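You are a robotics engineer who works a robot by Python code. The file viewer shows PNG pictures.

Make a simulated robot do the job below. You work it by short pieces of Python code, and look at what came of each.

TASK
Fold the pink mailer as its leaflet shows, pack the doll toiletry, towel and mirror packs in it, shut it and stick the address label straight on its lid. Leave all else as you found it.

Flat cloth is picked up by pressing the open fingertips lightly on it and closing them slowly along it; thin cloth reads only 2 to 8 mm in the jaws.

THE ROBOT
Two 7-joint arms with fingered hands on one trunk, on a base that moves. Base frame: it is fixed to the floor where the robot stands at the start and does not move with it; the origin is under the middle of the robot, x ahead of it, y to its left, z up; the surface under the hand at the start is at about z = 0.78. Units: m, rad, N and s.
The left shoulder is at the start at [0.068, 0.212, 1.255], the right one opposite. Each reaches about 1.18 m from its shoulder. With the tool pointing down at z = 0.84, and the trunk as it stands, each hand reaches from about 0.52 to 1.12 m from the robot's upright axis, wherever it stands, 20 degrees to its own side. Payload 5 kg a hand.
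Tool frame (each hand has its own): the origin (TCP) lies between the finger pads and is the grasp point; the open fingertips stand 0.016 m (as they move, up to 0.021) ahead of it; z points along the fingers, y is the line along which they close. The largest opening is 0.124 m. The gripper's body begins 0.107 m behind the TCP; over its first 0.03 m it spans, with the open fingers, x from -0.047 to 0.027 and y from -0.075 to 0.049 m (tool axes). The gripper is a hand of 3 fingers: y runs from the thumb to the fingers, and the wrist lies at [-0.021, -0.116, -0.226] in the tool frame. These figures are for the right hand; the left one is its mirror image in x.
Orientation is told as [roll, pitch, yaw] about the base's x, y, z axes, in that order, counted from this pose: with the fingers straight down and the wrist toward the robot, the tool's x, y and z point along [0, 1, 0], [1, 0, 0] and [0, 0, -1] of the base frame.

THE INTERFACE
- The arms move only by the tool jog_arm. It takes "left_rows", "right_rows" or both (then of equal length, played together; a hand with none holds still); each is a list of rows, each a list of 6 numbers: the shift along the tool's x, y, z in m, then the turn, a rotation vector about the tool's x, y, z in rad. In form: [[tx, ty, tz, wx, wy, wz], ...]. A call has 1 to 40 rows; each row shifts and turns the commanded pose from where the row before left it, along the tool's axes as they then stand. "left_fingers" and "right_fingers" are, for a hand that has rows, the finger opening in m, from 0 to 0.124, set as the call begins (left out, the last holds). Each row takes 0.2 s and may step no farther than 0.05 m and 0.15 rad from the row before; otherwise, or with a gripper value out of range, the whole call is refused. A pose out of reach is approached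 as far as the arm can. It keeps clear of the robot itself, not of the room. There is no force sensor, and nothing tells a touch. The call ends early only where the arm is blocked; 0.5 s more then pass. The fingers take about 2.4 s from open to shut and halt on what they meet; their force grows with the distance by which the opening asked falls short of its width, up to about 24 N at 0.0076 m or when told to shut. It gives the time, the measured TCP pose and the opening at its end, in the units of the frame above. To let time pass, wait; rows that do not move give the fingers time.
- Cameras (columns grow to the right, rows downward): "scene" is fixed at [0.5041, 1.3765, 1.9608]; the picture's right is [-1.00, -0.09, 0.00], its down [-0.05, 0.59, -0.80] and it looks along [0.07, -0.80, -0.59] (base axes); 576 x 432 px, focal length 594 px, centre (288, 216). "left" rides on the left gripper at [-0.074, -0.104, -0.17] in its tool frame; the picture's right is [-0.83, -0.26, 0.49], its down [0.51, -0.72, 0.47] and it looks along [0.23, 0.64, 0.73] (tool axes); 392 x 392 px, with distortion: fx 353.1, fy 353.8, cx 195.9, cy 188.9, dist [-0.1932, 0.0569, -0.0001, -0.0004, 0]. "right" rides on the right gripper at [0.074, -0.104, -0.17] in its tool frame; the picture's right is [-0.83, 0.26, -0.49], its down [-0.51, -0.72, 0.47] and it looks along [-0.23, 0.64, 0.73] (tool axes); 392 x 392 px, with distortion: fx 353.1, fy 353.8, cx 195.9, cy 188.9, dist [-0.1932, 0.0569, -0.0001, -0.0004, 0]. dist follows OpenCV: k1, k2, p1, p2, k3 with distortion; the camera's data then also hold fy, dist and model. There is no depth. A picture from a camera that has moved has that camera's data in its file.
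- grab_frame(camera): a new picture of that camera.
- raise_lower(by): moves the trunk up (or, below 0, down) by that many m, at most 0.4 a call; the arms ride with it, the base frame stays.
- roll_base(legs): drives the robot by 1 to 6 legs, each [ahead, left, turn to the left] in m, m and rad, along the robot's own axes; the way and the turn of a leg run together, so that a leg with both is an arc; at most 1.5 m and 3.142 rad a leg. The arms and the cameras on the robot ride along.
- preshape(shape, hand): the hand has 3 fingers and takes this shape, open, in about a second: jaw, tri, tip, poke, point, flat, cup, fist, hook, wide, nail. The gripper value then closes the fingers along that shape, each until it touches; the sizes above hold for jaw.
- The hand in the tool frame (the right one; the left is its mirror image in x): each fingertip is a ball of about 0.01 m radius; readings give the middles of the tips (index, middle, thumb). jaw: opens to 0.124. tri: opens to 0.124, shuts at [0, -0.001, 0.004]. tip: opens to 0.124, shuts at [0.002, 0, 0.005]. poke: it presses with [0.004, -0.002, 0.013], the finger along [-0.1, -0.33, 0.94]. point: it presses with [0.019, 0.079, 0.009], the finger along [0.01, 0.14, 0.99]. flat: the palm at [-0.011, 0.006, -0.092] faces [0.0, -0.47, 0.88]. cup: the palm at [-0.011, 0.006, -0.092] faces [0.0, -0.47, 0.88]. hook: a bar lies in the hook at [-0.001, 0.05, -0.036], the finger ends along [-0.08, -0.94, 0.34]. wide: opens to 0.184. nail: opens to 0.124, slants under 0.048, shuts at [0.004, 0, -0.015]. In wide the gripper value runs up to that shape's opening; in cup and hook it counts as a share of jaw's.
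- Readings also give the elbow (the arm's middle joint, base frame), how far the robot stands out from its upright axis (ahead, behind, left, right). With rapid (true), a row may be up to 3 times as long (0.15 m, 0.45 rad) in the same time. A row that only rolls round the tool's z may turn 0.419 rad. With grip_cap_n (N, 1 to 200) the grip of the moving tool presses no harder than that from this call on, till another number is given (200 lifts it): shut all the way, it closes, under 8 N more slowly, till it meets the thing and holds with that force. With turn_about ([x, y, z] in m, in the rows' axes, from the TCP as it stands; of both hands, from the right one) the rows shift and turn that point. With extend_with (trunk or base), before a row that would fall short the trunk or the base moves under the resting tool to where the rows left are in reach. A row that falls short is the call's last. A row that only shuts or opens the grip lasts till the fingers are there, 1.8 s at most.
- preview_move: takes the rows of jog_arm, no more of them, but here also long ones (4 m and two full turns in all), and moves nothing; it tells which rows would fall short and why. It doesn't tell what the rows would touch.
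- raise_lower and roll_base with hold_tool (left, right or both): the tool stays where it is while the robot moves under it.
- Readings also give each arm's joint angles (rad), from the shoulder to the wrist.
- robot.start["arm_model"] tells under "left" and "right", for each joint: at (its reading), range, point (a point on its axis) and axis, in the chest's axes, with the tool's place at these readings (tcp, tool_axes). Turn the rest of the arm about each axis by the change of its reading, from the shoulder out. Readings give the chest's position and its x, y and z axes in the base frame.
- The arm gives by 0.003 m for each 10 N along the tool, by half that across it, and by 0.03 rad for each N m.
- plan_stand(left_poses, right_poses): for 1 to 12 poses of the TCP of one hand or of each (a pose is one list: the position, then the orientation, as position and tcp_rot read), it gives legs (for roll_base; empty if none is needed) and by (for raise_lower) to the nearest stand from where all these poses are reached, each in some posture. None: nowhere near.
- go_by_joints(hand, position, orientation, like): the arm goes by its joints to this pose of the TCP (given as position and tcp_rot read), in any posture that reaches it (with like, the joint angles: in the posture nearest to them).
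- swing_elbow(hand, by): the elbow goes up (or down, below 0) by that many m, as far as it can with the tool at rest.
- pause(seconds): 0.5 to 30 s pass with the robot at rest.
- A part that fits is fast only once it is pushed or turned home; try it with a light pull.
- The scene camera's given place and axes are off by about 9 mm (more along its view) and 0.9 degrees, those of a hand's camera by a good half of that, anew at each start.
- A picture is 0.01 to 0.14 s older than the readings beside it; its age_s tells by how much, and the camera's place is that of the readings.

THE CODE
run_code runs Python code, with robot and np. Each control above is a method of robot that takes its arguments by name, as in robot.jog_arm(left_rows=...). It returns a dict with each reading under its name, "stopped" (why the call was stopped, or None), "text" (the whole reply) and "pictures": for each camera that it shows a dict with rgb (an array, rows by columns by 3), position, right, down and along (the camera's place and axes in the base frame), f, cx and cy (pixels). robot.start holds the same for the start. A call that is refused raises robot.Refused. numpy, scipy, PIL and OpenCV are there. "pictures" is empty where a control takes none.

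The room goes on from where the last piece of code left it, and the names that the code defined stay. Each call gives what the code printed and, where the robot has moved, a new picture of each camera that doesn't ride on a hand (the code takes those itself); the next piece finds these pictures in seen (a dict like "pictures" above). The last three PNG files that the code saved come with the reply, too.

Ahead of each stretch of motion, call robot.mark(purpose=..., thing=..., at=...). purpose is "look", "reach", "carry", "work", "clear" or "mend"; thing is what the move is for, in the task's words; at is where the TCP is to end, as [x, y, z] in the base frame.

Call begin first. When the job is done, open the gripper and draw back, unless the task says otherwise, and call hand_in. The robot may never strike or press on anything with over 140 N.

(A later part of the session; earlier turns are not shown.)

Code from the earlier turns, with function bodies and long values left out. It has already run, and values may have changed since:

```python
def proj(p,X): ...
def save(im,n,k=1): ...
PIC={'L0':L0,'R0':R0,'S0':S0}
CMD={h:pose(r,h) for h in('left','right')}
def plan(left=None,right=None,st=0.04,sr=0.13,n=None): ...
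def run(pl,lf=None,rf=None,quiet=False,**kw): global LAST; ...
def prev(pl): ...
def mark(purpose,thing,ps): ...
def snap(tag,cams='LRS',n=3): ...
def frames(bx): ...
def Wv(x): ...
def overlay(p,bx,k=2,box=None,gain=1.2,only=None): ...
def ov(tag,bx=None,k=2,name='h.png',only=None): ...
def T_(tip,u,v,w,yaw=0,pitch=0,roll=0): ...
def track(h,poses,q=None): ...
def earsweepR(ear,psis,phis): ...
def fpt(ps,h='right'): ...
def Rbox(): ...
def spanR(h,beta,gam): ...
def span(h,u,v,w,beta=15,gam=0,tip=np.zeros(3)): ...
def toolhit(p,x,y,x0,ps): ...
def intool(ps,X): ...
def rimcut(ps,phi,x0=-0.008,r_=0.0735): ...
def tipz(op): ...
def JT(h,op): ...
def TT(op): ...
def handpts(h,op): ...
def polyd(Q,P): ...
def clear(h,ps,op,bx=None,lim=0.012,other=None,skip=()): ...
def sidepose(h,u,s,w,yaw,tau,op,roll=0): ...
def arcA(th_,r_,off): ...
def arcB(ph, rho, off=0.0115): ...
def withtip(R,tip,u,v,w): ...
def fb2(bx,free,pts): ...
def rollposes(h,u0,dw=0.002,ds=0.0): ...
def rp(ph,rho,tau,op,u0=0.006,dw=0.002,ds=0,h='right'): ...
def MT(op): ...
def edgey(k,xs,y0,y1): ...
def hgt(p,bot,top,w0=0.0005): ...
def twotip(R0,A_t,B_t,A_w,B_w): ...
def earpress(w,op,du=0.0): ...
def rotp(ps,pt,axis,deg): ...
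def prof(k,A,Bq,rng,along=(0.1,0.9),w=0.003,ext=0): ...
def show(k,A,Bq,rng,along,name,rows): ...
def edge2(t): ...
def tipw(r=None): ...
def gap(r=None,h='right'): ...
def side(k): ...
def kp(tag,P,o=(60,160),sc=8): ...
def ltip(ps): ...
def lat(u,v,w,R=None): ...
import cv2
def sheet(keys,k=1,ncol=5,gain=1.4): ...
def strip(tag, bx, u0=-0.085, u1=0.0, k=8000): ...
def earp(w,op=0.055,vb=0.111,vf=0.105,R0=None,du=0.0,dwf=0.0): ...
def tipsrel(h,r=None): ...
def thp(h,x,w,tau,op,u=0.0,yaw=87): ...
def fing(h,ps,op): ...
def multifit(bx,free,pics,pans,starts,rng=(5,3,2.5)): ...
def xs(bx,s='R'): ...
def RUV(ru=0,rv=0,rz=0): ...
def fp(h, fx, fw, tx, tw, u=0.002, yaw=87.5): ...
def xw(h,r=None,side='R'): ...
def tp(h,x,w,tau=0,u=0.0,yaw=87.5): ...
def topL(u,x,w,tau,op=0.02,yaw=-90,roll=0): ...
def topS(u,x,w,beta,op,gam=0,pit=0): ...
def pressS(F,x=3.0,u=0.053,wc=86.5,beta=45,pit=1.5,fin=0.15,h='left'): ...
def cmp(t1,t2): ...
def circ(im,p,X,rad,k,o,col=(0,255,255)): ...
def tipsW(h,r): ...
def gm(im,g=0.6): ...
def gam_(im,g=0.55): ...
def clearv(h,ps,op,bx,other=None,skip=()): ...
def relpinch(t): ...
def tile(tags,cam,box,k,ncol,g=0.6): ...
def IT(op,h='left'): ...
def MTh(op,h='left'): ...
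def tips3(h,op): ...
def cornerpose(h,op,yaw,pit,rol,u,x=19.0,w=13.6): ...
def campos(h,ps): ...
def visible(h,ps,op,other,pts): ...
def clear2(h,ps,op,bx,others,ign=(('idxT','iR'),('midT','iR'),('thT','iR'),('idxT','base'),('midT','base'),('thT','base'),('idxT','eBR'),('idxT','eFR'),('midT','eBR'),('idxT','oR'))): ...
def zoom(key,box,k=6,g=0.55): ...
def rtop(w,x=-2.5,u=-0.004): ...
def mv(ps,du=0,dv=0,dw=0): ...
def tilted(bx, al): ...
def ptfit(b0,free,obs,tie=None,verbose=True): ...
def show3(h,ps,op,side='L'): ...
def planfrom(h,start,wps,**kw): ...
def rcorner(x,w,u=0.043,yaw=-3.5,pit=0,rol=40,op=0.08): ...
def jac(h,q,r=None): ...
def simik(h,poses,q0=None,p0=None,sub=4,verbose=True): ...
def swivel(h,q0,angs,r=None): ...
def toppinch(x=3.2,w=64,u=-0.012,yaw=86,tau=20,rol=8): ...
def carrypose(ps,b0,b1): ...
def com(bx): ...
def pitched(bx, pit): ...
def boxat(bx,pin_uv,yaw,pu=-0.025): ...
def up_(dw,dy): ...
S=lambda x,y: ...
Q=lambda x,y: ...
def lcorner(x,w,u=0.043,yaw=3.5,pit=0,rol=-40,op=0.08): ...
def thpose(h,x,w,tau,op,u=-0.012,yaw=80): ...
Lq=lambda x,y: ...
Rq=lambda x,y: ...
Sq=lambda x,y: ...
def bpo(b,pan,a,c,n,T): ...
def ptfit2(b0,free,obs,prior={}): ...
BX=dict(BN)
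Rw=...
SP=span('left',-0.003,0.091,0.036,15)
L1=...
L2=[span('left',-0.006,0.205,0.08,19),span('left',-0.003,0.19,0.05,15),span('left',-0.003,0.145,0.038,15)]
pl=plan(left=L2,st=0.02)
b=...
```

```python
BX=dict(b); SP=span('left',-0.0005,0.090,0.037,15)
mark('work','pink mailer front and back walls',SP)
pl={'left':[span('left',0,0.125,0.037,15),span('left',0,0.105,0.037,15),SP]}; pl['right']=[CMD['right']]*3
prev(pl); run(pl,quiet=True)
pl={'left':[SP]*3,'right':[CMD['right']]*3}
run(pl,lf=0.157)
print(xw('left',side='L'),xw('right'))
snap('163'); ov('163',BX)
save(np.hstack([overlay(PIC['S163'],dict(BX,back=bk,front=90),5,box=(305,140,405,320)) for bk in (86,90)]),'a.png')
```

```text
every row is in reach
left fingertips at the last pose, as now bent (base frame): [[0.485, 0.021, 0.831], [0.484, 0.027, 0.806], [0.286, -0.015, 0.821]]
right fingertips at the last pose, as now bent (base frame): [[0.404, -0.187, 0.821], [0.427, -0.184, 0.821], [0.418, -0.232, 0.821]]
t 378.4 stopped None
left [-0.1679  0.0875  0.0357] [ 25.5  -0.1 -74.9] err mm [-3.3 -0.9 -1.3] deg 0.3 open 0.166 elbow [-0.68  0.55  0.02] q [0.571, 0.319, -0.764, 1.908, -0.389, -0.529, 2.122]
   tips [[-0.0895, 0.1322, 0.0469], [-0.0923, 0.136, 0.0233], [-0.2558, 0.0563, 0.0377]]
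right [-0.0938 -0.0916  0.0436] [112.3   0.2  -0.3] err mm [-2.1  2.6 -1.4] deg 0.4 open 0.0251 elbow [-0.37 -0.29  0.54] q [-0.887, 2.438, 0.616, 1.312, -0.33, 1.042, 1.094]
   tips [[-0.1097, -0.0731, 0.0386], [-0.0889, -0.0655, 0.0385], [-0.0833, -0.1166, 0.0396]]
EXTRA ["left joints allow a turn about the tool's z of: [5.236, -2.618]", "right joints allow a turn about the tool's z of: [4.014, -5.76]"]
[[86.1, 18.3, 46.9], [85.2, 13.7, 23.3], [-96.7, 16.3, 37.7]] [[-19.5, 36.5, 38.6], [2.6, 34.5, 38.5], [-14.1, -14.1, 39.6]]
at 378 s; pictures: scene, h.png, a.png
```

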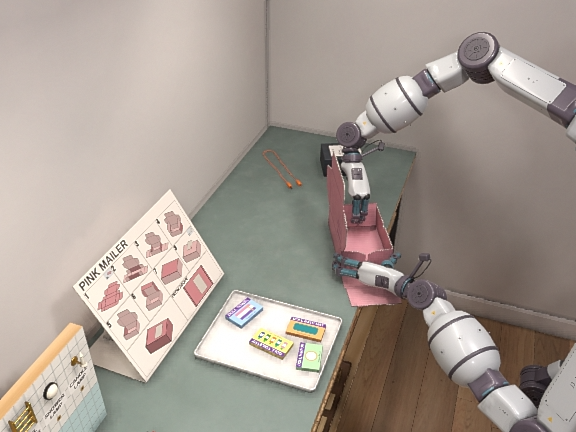

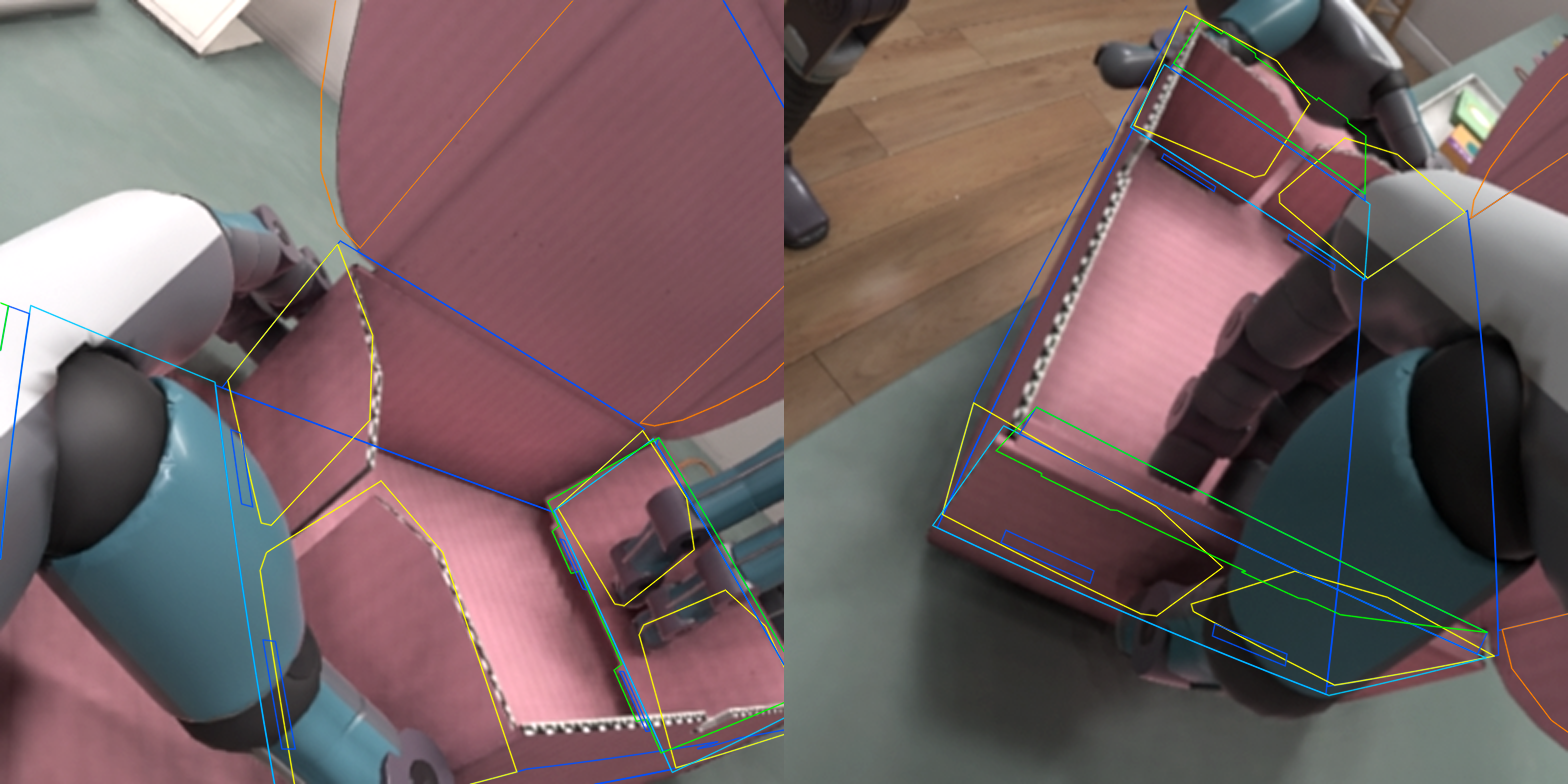

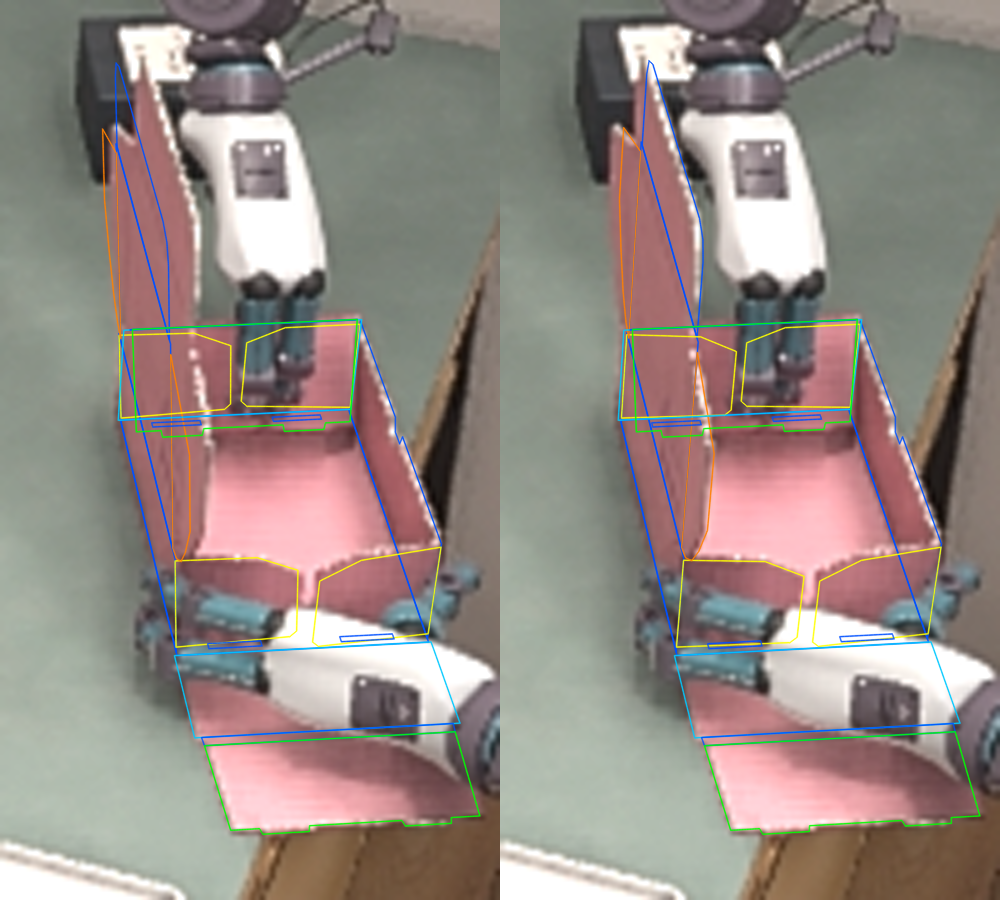

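```python
BX.update(front=91,back=89.5)
b2=dict(BX,oR=90,bR=80,iR=100)
for tau in (-12,-20,-30): 
    p=tp('right',3.5,32,tau,-0.004,88); print(tau,show3('right',p,0.004,'R'),clear('right',p,0.004,bx=b2,other=(CMD['left'],0.166)))
Rw=[tp('right',8,38,-3,-0.011,88),tp('right',5.5,36,-6,-0.010,88),tp('right',4,35,-8,-0.010,88)]
pl={'right':Rw,'left':[CMD['left']]*3}; prev(pl)
print([ (np.round(q,2)) for q in simik('right',[Rw[-1],tp('right',2,32,-20,-0.01,88),tp('right',2,32,-30,-0.01,88)])][:0])
mark('work','pink mailer right inner wall',tp('right',2,32,-12,-0.01,88))
run(pl,lf=0.167,rf=0.019)
print(xw('right'),gap())
snap('164'); ov('164',BX,only=('oR','bR','iR','base'))
```

```text
-12 [[-13.0, 15.0, 29.0], [12.0, 14.0, 29.0], [-4.0, -9.0, 35.0]] thT-eFR:-6 midT-iR:-4 thT-oR:-3 midT-eBR:-2 th-bR:4
-20 [[-13.0, 15.0, 27.0], [12.0, 14.0, 27.0], [-4.0, -8.0, 37.0]] thT-eFR:-7 midT-iR:-4 thT-oR:-3 midT-eBR:-2 th-bR:-2
-30 [[-13.0, 14.0, 26.0], [12.0, 13.0, 26.0], [-4.0, -7.0, 39.0]] th-eFR:-9 th-oR:-8 th-bR:-7 midT-iR:-5 midT-eBR:-3 wrist-tuck:5
every row is in reach
left fingertips at the last pose, as now bent (base frame): [[0.476, 0.01, 0.827], [0.475, 0.015, 0.804], [0.296, -0.021, 0.819]]
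right fingertips at the last pose, as now bent (base frame): [[0.407, -0.192, 0.81], [0.43, -0.19, 0.811], [0.422, -0.24, 0.818]]
0 [113.   8.  -0.] [-0.85  2.48  0.57  1.36 -0.44  0.95  1.18] dq 0.11 elbow [-0.36 -0.27  0.56] wrist [-0.04 -0.16  0.28]
1 [113.  20.   0.] [-0.79  2.52  0.52  1.47 -0.67  0.81  1.41] dq 0.24 elbow [-0.36 -0.26  0.58] wrist [-0.06 -0.12  0.29]
2 [113.  30.  -0.] [-0.78  2.54  0.55  1.55 -0.98  0.78  1.69] dq 0.31 elbow [-0.35 -0.25  0.59] wrist [-0.07 -0.08  0.29]
[]
t 379.5 stopped None
right [-0.0885 -0.0988  0.04  ] [113.1   8.3  -0.2] err mm [-1.  -0.8  1. ] deg 0.4 open 0.018 elbow [-0.36 -0.27  0.56] q [-0.846, 2.475, 0.567, 1.361, -0.435, 0.949, 1.176]
   tips [[-0.1001, -0.0905, 0.0365], [-0.0802, -0.0798, 0.0351], [-0.083, -0.1117, 0.0396]]
left [-0.1685  0.089   0.035 ] [ 25.1   0.  -74.8] err mm [-3.9  0.6 -2. ] deg 0.2 open 0.1666 elbow [-0.68  0.55  0.02] q [0.572, 0.326, -0.766, 1.908, -0.38, -0.522, 2.122]
   tips [[-0.0882, 0.135, 0.0453], [-0.0926, 0.1371, 0.0224], [-0.2582, 0.0593, 0.0378]]
EXTRA ["left joints allow a turn about the tool's z of: [5.236, -2.618]", "right joints allow a turn about the tool's z of: [4.014, -5.585]"]
[[-18.2, 16.7, 36.5], [4.4, 17.8, 35.1], [-11.7, -9.9, 39.6]] 0.0055
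at 380 s; pictures: scene, h.png
```

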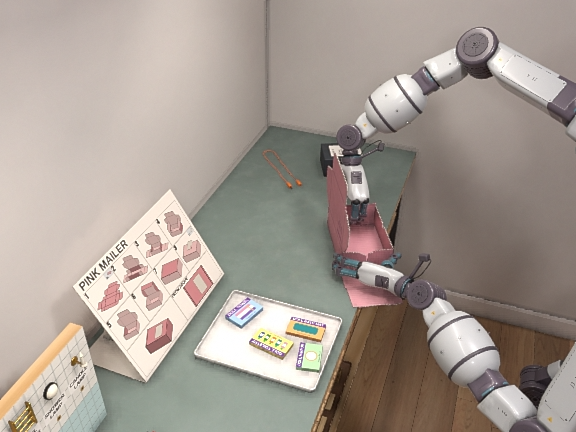

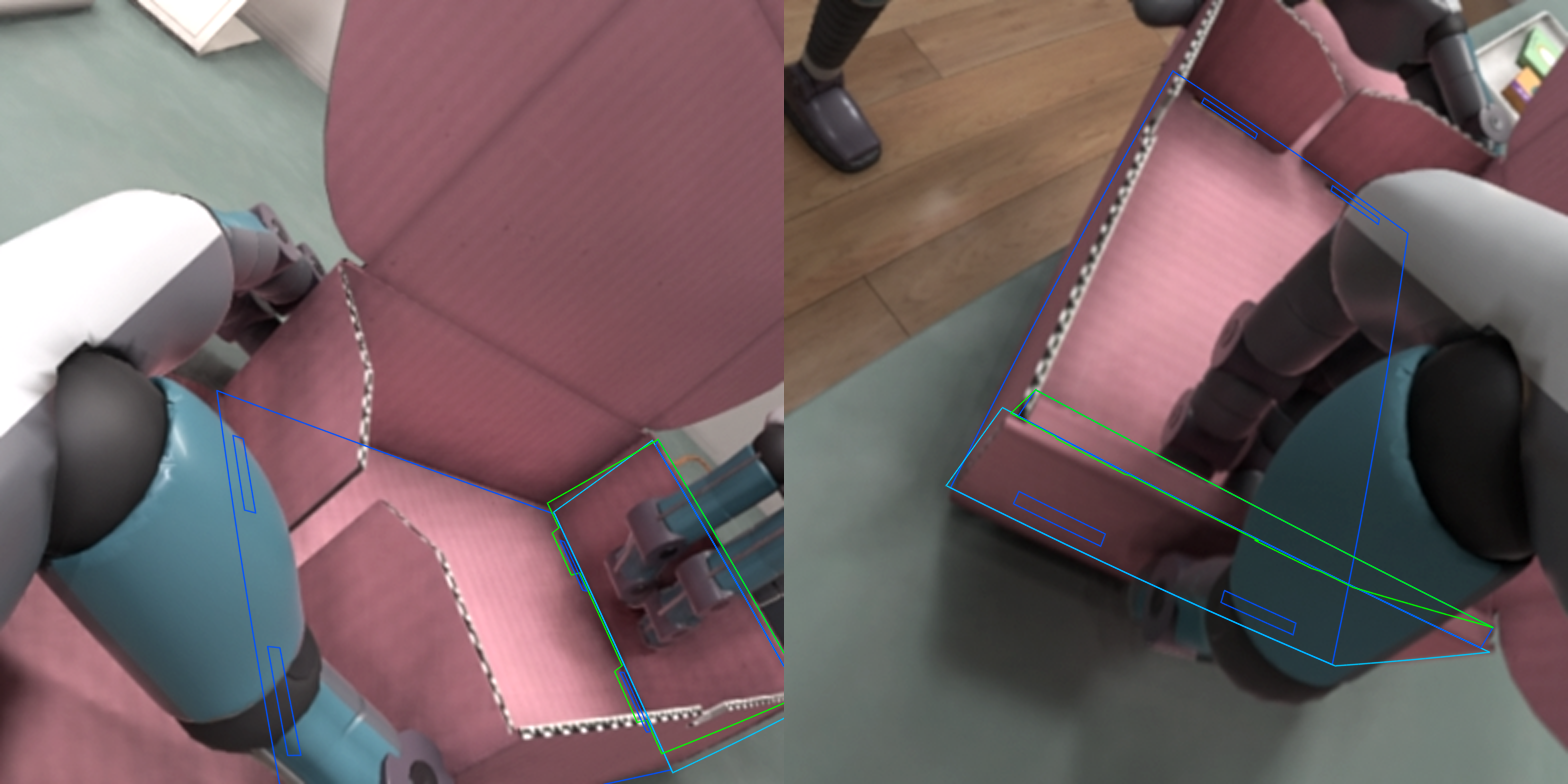

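```python
Rw=[tp('right',3,34.5,-8,-0.010,88),tp('right',2.5,34,-8,-0.010,88)]
pl={'right':Rw,'left':[CMD['left']]*2}
run(pl,rf=0.0)
print(xw('right'),gap())
snap('165',n=6)
def footview(tags,box=(265,200,375,380),k=5): return np.hstack([zoom('L'+t,box,k,0.45) for t in tags])
save(footview(('163','164','165')),'a.png')
save(np.hstack([zoom('R'+t,(95,175,160,240),8,0.5) for t in ('163','164','165')]),'b.png')
```

```text
t 381.1 stopped None
right [-0.0863 -0.099   0.0387] [113.1   8.2  -0.2] err mm [0.6 0.3 0.7] deg 0.3 open 0.0139 elbow [-0.36 -0.28  0.56] q [-0.848, 2.475, 0.569, 1.356, -0.433, 0.953, 1.173]
   tips [[-0.0988, -0.093, 0.0336], [-0.0763, -0.0813, 0.0335], [-0.0809, -0.1114, 0.0386]]
left [-0.1686  0.0889  0.0349] [ 25.1   0.  -74.8] err mm [-3.9  0.5 -2.1] deg 0.2 open 0.1674 elbow [-0.68  0.56  0.02] q [0.572, 0.326, -0.766, 1.908, -0.382, -0.522, 2.122]
   tips [[-0.0894, 0.1346, 0.0447], [-0.0927, 0.137, 0.0223], [-0.2583, 0.0591, 0.0377]]
EXTRA ["left joints allow a turn about the tool's z of: [5.236, -2.618]", "right joints allow a turn about the tool's z of: [4.014, -5.585]"]
[[-18.1, 13.9, 33.6], [7.2, 14.9, 33.5], [-9.7, -10.5, 38.6]] 0.0035
at 381 s; pictures: scene, a.png, b.png
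```

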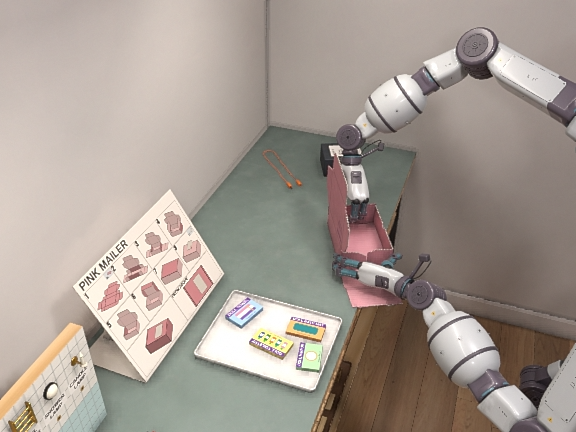

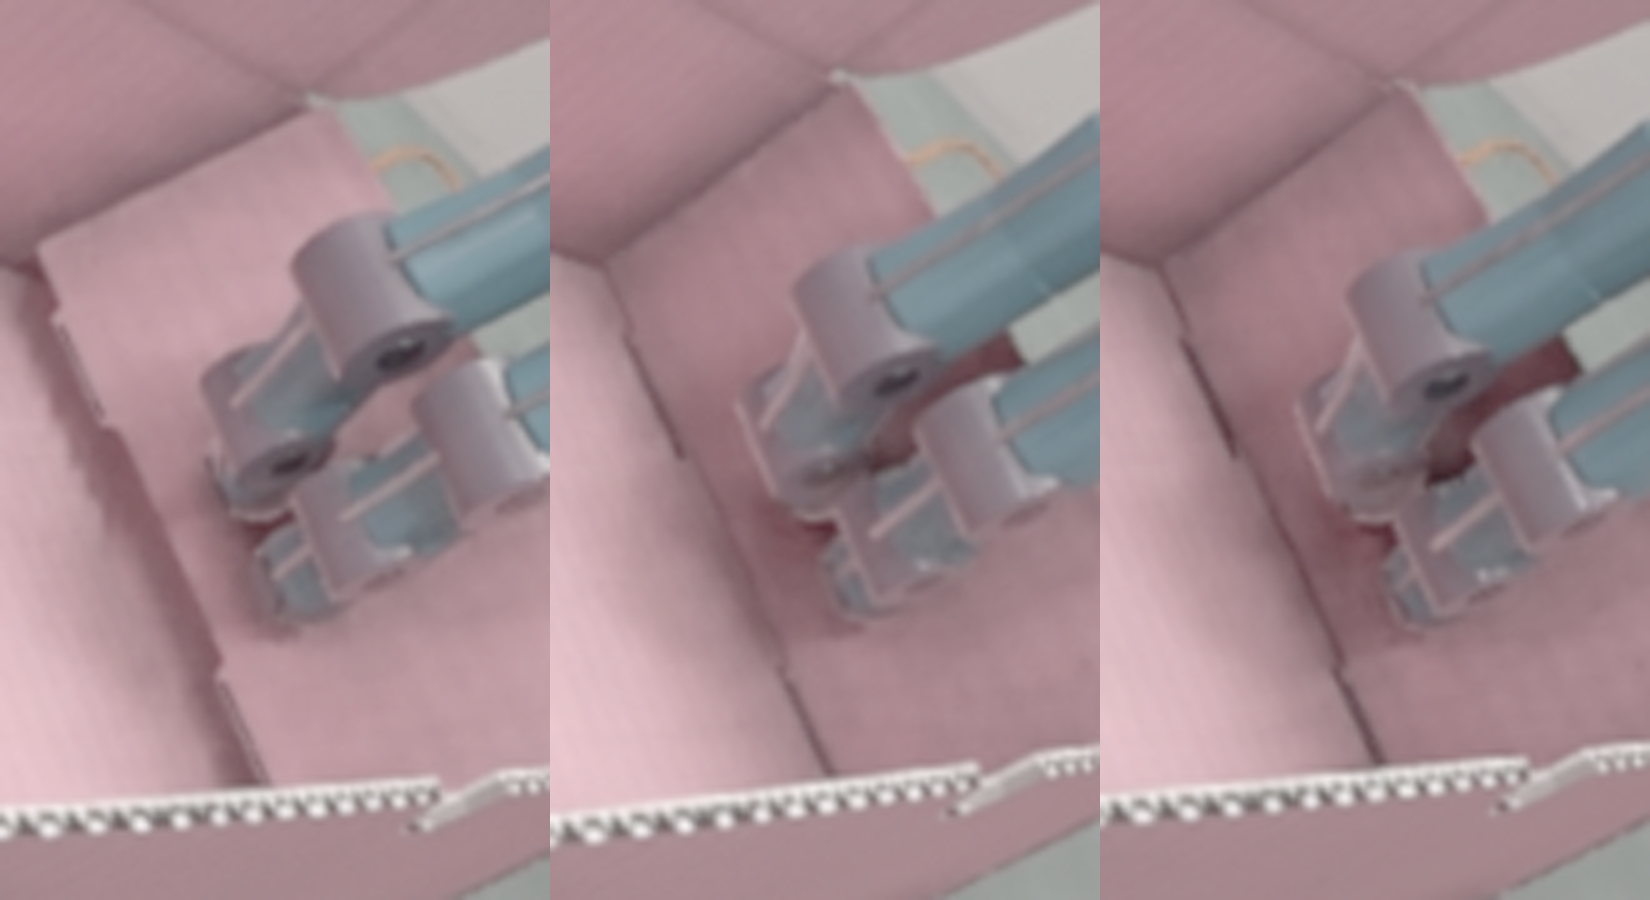

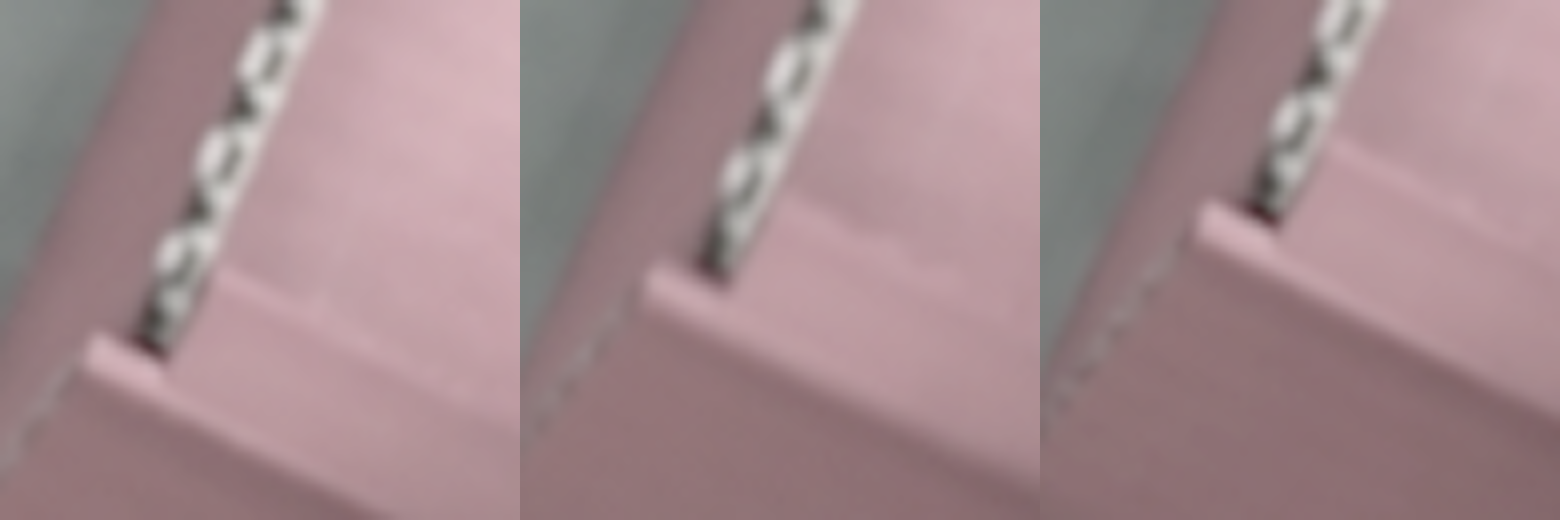

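```python
Rw=[tp('right',2.5,32,-12,-0.010,88),tp('right',2.5,30,-16,-0.010,88),tp('right',2.5,27,-19,-0.010,88)]
pl={'right':Rw,'left':[CMD['left']]*3}; prev(pl)
mark('work','pink mailer right tabs',Rw[-1])
run(pl)
print(xw('right'),gap())
snap('166',n=6)
save(footview(('164','165','166')),'a.png')
ov('166',dict(BX,bR=90,iR=90),only=('oR','bR','iR','base'))
```

```text
every row is in reach
left fingertips at the last pose, as now bent (base frame): [[0.477, 0.011, 0.827], [0.475, 0.015, 0.804], [0.296, -0.019, 0.819]]
right fingertips at the last pose, as now bent (base frame): [[0.408, -0.206, 0.804], [0.432, -0.2, 0.803], [0.42, -0.226, 0.813]]
t 382.4 stopped None
right [-0.0878 -0.0966  0.0368] [113.1  18.5  -0.3] err mm [-0.7  2.   6. ] deg 0.6 open 0.0136 elbow [-0.36 -0.26  0.58] q [-0.785, 2.513, 0.525, 1.464, -0.637, 0.824, 1.372]
   tips [[-0.0969, -0.0925, 0.0324], [-0.0777, -0.0816, 0.0318], [-0.0812, -0.1115, 0.0396]]
left [-0.1683  0.0888  0.0346] [ 25.4   0.  -74.9] err mm [-3.7  0.4 -2.4] deg 0.3 open 0.1662 elbow [-0.68  0.55  0.02] q [0.576, 0.323, -0.764, 1.911, -0.382, -0.529, 2.122]
   tips [[-0.0904, 0.1335, 0.0459], [-0.0927, 0.1372, 0.022], [-0.2558, 0.0568, 0.0382]]
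EXTRA ["left joints allow a turn about the tool's z of: [5.236, -2.618]", "right joints allow a turn about the tool's z of: [0.873, -1.222]"]
[[-16.1, 13.5, 32.4], [5.8, 15.1, 31.8], [-10.0, -10.4, 39.6]] 0.0037
at 382 s; pictures: scene, a.png, h.png
```

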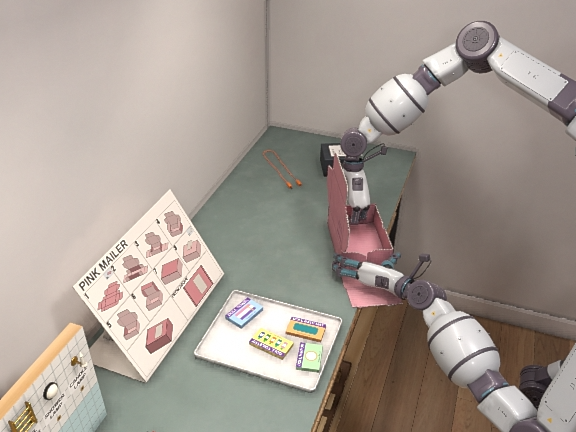

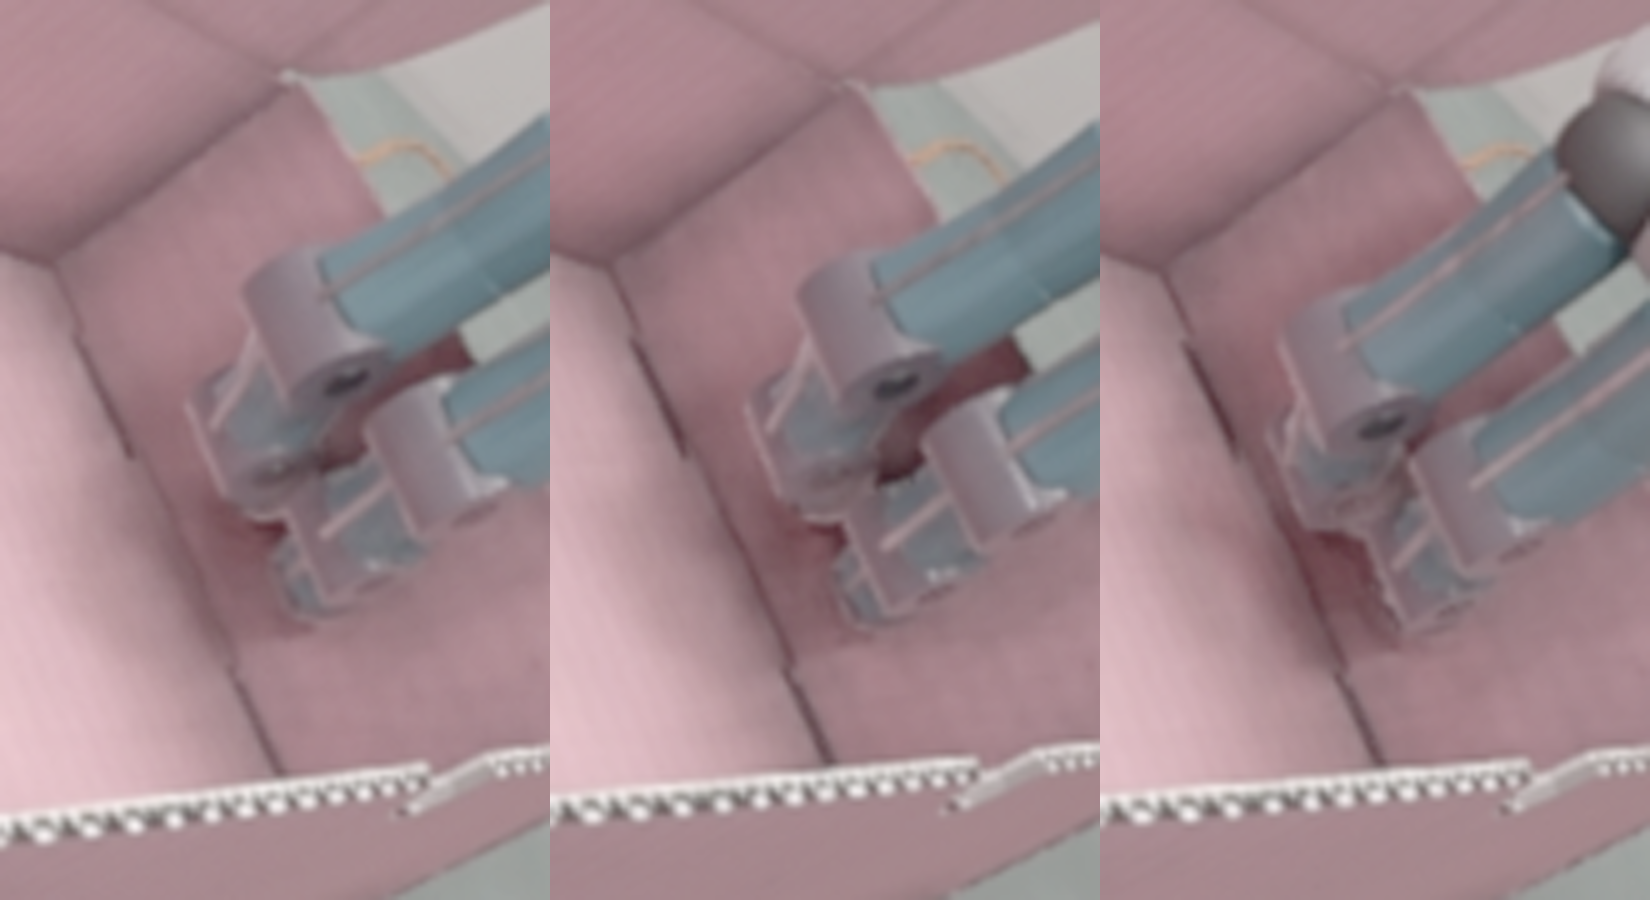

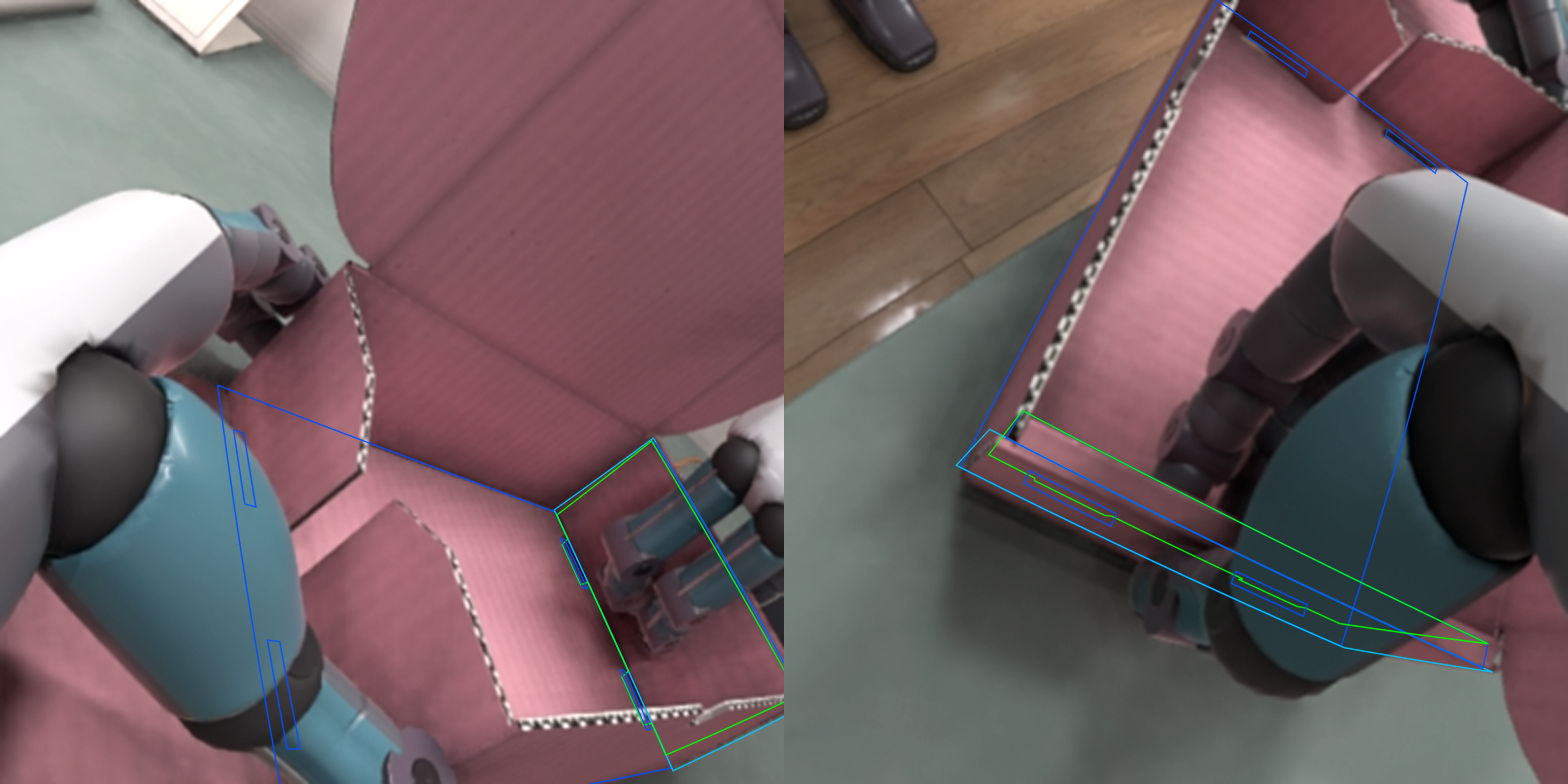

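```python
snap('166',n=12)
def enh(key,box,k=10,lo=2,hi=98):
    im=PIC[key]['rgb'][box[1]:box[3],box[0]:box[2]].astype(np.float32).mean(2)
    a,b_=np.percentile(im,[lo,hi]); im=np.clip((im-a)/(b_-a),0,1)**0.7
    im=cv2.resize(im,None,fx=k,fy=k,interpolation=cv2.INTER_CUBIC); return np.repeat((np.clip(im,0,1)*255).astype(np.uint8)[...,None],3,2)
box=(255,205,345,305)
def lines(bx,key,box,k,im):
    T=frames(bx); im=im.copy()
    def P(pan,a,c,n): return (proj(PIC[key],Wv(bpo(bx,pan,a,c,n,T)))-box[:2]+0.5)*k
    def ln(p,q,col): cv2.line(im,tuple(np.int32(p)),tuple(np.int32(q)),col,1,cv2.LINE_AA)
    ln(P('base',0.0747,-0.06,0.0013),P('base',0.0747,-0.113,0.0013),(0,0,255))
    ln(P('back',0.1485,-0.06,0.0013),P('back',0.1485,-0.113,0.0013),(0,0,255))
    pts=[(0.073,-0.19555),(0.0702,-0.26505),(0.054,-0.26505),(0.053,-0.26955),(0.027,-0.26955),(0.026,-0.26505),(0.0,-0.26505)]
    for a,b_ in zip(pts,pts[1:]): ln(P('iR',*a,-0.0013),P('iR',*b_,-0.0013),(0,255,0))
    ln(P('base',0.054,-0.1066,0.0013),P('base',0.026,-0.1066,0.0013),(255,0,0))
    return im
e=enh('L166',box,7)
b3=dict(BX,back=90,oR=90.5)
save(np.hstack([e,lines(dict(b3,bR=88,iR=92),'L166',box,7,e),lines(dict(b3,bR=67,iR=113),'L166',box,7,e)]),'a.png')
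```

```text
at 382 s; pictures: a.png
```

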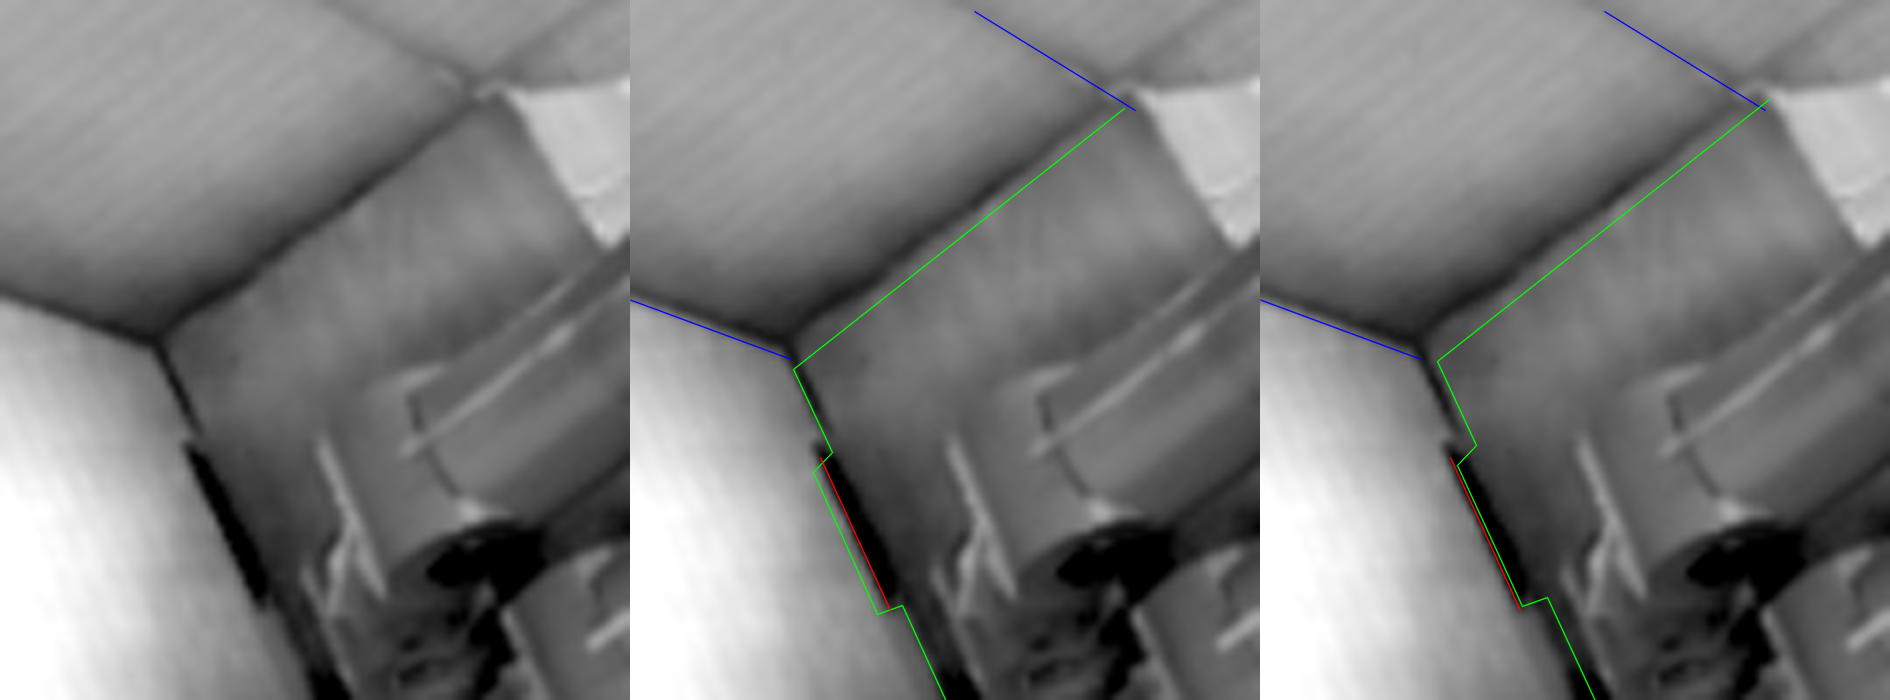

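```python
Rw=[tp('right',3.5,28,-19,-0.010,88),tp('right',4,30,-17,-0.010,88),tp('right',5,32,-12,-0.010,88)]
pl={'right':Rw,'left':[CMD['left']]*3}
run(pl,rf=0.022)
print(xw('right'),gap())
snap('167',n=8)
save(footview(('165','166','167')),'a.png')
```

```text
t 383.5 stopped None
right [-0.0895 -0.0967  0.0343] [113.1  11.9   0. ] err mm [-1.5  0.1 -1.6] deg 0.1 open 0.0239 elbow [-0.37 -0.29  0.55] q [-0.857, 2.438, 0.648, 1.412, -0.618, 0.927, 1.312]
   tips [[-0.1023, -0.0882, 0.0293], [-0.0813, -0.0777, 0.0292], [-0.0799, -0.1169, 0.0364]]
left [-0.1671  0.0882  0.0362] [ 25.4  -0.1 -74.7] err mm [-2.5 -0.2 -0.8] deg 0.3 open 0.1666 elbow [-0.68  0.55  0.02] q [0.579, 0.325, -0.768, 1.913, -0.386, -0.532, 2.124]
   tips [[-0.0874, 0.1335, 0.0471], [-0.0914, 0.1365, 0.0237], [-0.2558, 0.0583, 0.0399]]
EXTRA ["left joints allow a turn about the tool's z of: [5.236, -2.618]", "right joints allow a turn about the tool's z of: [1.222, -1.571]"]
[[-19.3, 19.7, 29.3], [4.3, 20.3, 29.2], [-11.1, -15.8, 36.4]] 0.0149
at 384 s; pictures: scene, a.png
```

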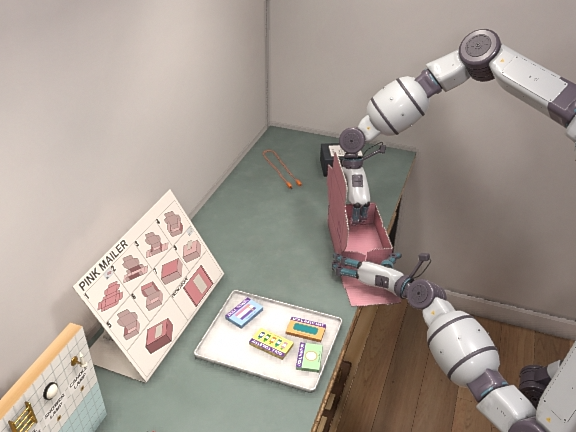

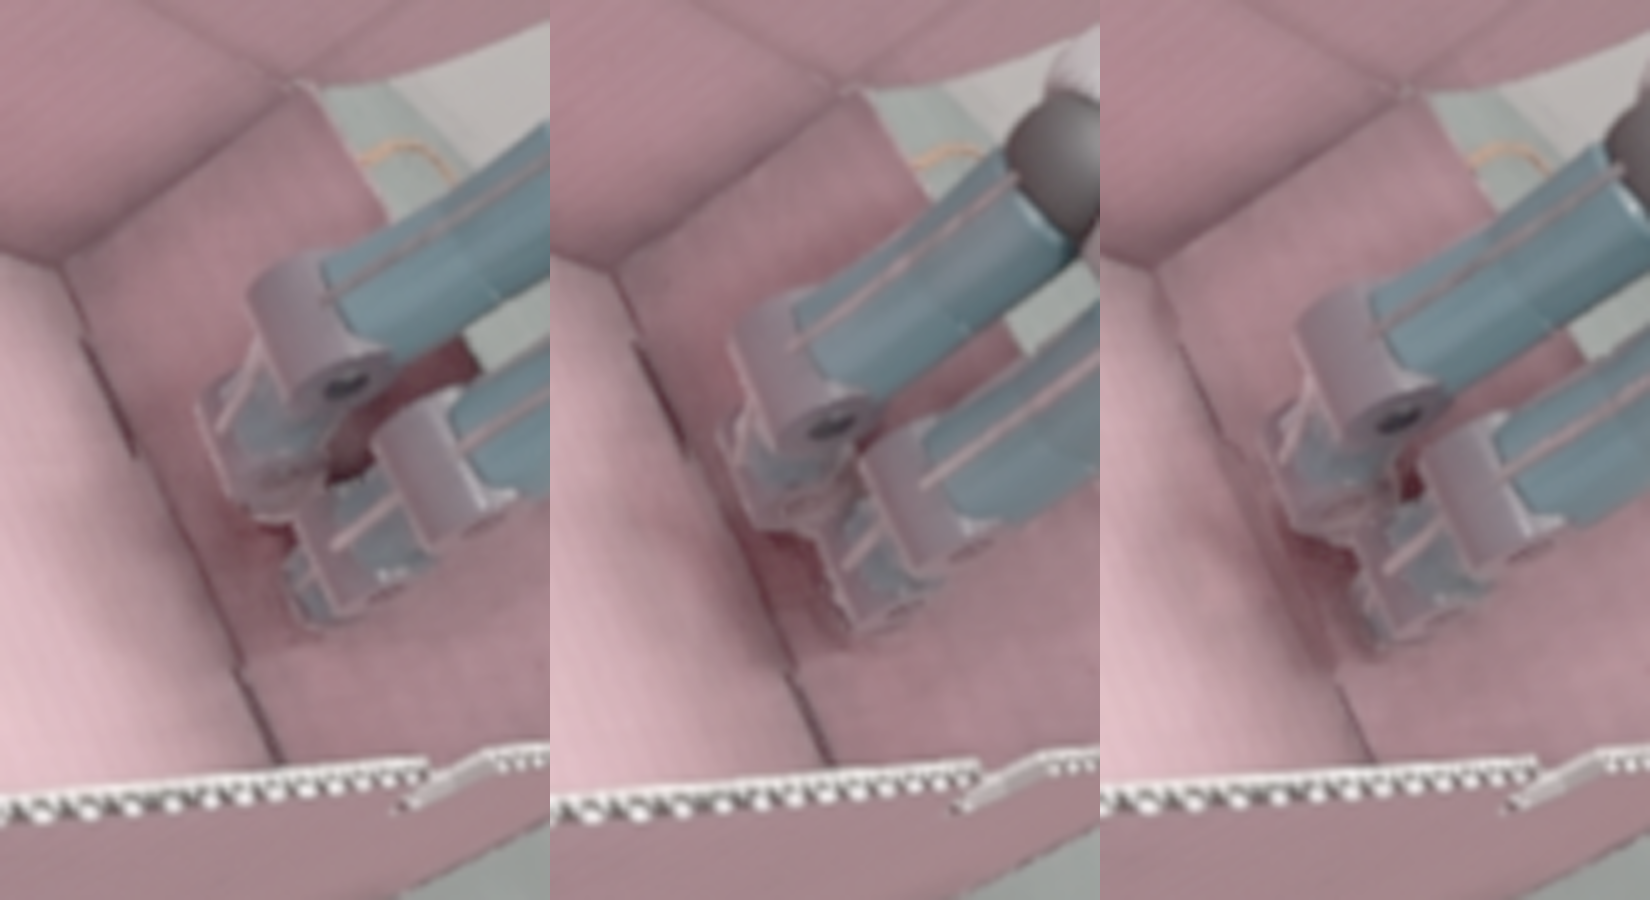

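```python
Rw=[tp('right',4,32,-4,-0.010,88),tp('right',3.5,32,4,-0.010,88),tp('right',3,32,12,-0.010,88),tp('right',3,32,15,-0.010,88)]
pl={'right':Rw,'left':[CMD['left']]*len(Rw)}; prev(pl)
print(clear('right',Rw[-1],0.015,bx=b2))
run(pl,quiet=True)
pl={'right':[Rw[-1]]*2,'left':[CMD['left']]*2}
run(pl,rf=0.0); print(xw('right'),gap()); snap('168',n=8)
Rw=[tp('right',2.8,30,8,-0.010,88),tp('right',2.5,28,1,-0.010,88),tp('right',2.2,25,-6,-0.010,88),tp('right',2,22,-12,-0.010,88),tp('right',2,20,-17,-0.010,88)]
pl={'right':Rw,'left':[CMD['left']]*len(Rw)}; prev(pl)
run(pl); print(xw('right'),gap()); snap('169',n=8)
save(footview(('166','168','169')),'a.png')
```

```text
every row is in reach
left fingertips at the last pose, as now bent (base frame): [[0.477, 0.01, 0.827], [0.475, 0.015, 0.804], [0.296, -0.021, 0.82]]
right fingertips at the last pose, as now bent (base frame): [[0.408, -0.203, 0.817], [0.431, -0.198, 0.818], [0.422, -0.235, 0.807]]
thT-eFR:0 midT-iR:1 midT-eBR:3 thT-oR:3 mid-bR:11
t 386.8 stopped None
right [-0.0864 -0.1004  0.034 ] [113.1 -14.7   0. ] err mm [ 0.  -0.1 -1.9] deg 0.3 open 0.0128 elbow [-0.37 -0.3   0.46] q [-1.121, 2.391, 0.888, 1.065, -0.281, 1.347, 1.004]
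   tips [[-0.0992, -0.0932, 0.0343], [-0.0763, -0.0825, 0.0346], [-0.0825, -0.1108, 0.0288]]
left [-0.1686  0.0887  0.0365] [ 25.    0.1 -74.9] err mm [-4.   0.3 -0.5] deg 0.3 open 0.1675 elbow [-0.68  0.55  0.02] q [0.579, 0.328, -0.77, 1.913, -0.382, -0.529, 2.124]
   tips [[-0.0899, 0.1336, 0.0481], [-0.0926, 0.1365, 0.0238], [-0.2588, 0.0587, 0.0394]]
EXTRA ["left joints allow a turn about the tool's z of: [5.236, -2.618]", "right joints allow a turn about the tool's z of: [2.094, -4.538]"]
[[-18.5, 13.8, 34.3], [6.7, 13.7, 34.6], [-11.0, -9.1, 28.8]] 0.0023
every row is in reach
left fingertips at the last pose, as now bent (base frame): [[0.477, 0.011, 0.828], [0.475, 0.015, 0.804], [0.295, -0.02, 0.819]]
right fingertips at the last pose, as now bent (base frame): [[0.408, -0.206, 0.797], [0.433, -0.2, 0.797], [0.42, -0.227, 0.805]]
t 388.3 stopped None
right [-0.0888 -0.0971  0.0294] [113.   16.6  -0.3] err mm [-1.9  2.1  5.6] deg 0.5 open 0.0106 elbow [-0.36 -0.27  0.55] q [-0.833, 2.47, 0.604, 1.443, -0.681, 0.866, 1.381]
   tips [[-0.0977, -0.0932, 0.0243], [-0.0781, -0.0824, 0.0247], [-0.083, -0.112, 0.0315]]
left [-0.1692  0.0891  0.0369] [ 25.2  -0.1 -75. ] err mm [-4.6  0.7 -0.1] deg 0.1 open 0.1666 elbow [-0.68  0.55  0.02] q [0.581, 0.326, -0.768, 1.915, -0.382, -0.532, 2.124]
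   tips [[-0.0909, 0.1355, 0.0474], [-0.0934, 0.1372, 0.0244], [-0.2576, 0.0593, 0.0398]]
EXTRA ["left joints allow a turn about the tool's z of: [5.236, -2.618]", "right joints allow a turn about the tool's z of: [0.873, -1.222]"]
[[-17.3, 13.2, 24.3], [5.1, 14.6, 24.7], [-11.8, -10.1, 31.5]] 0.0031
at 388 s; pictures: scene, a.png
```

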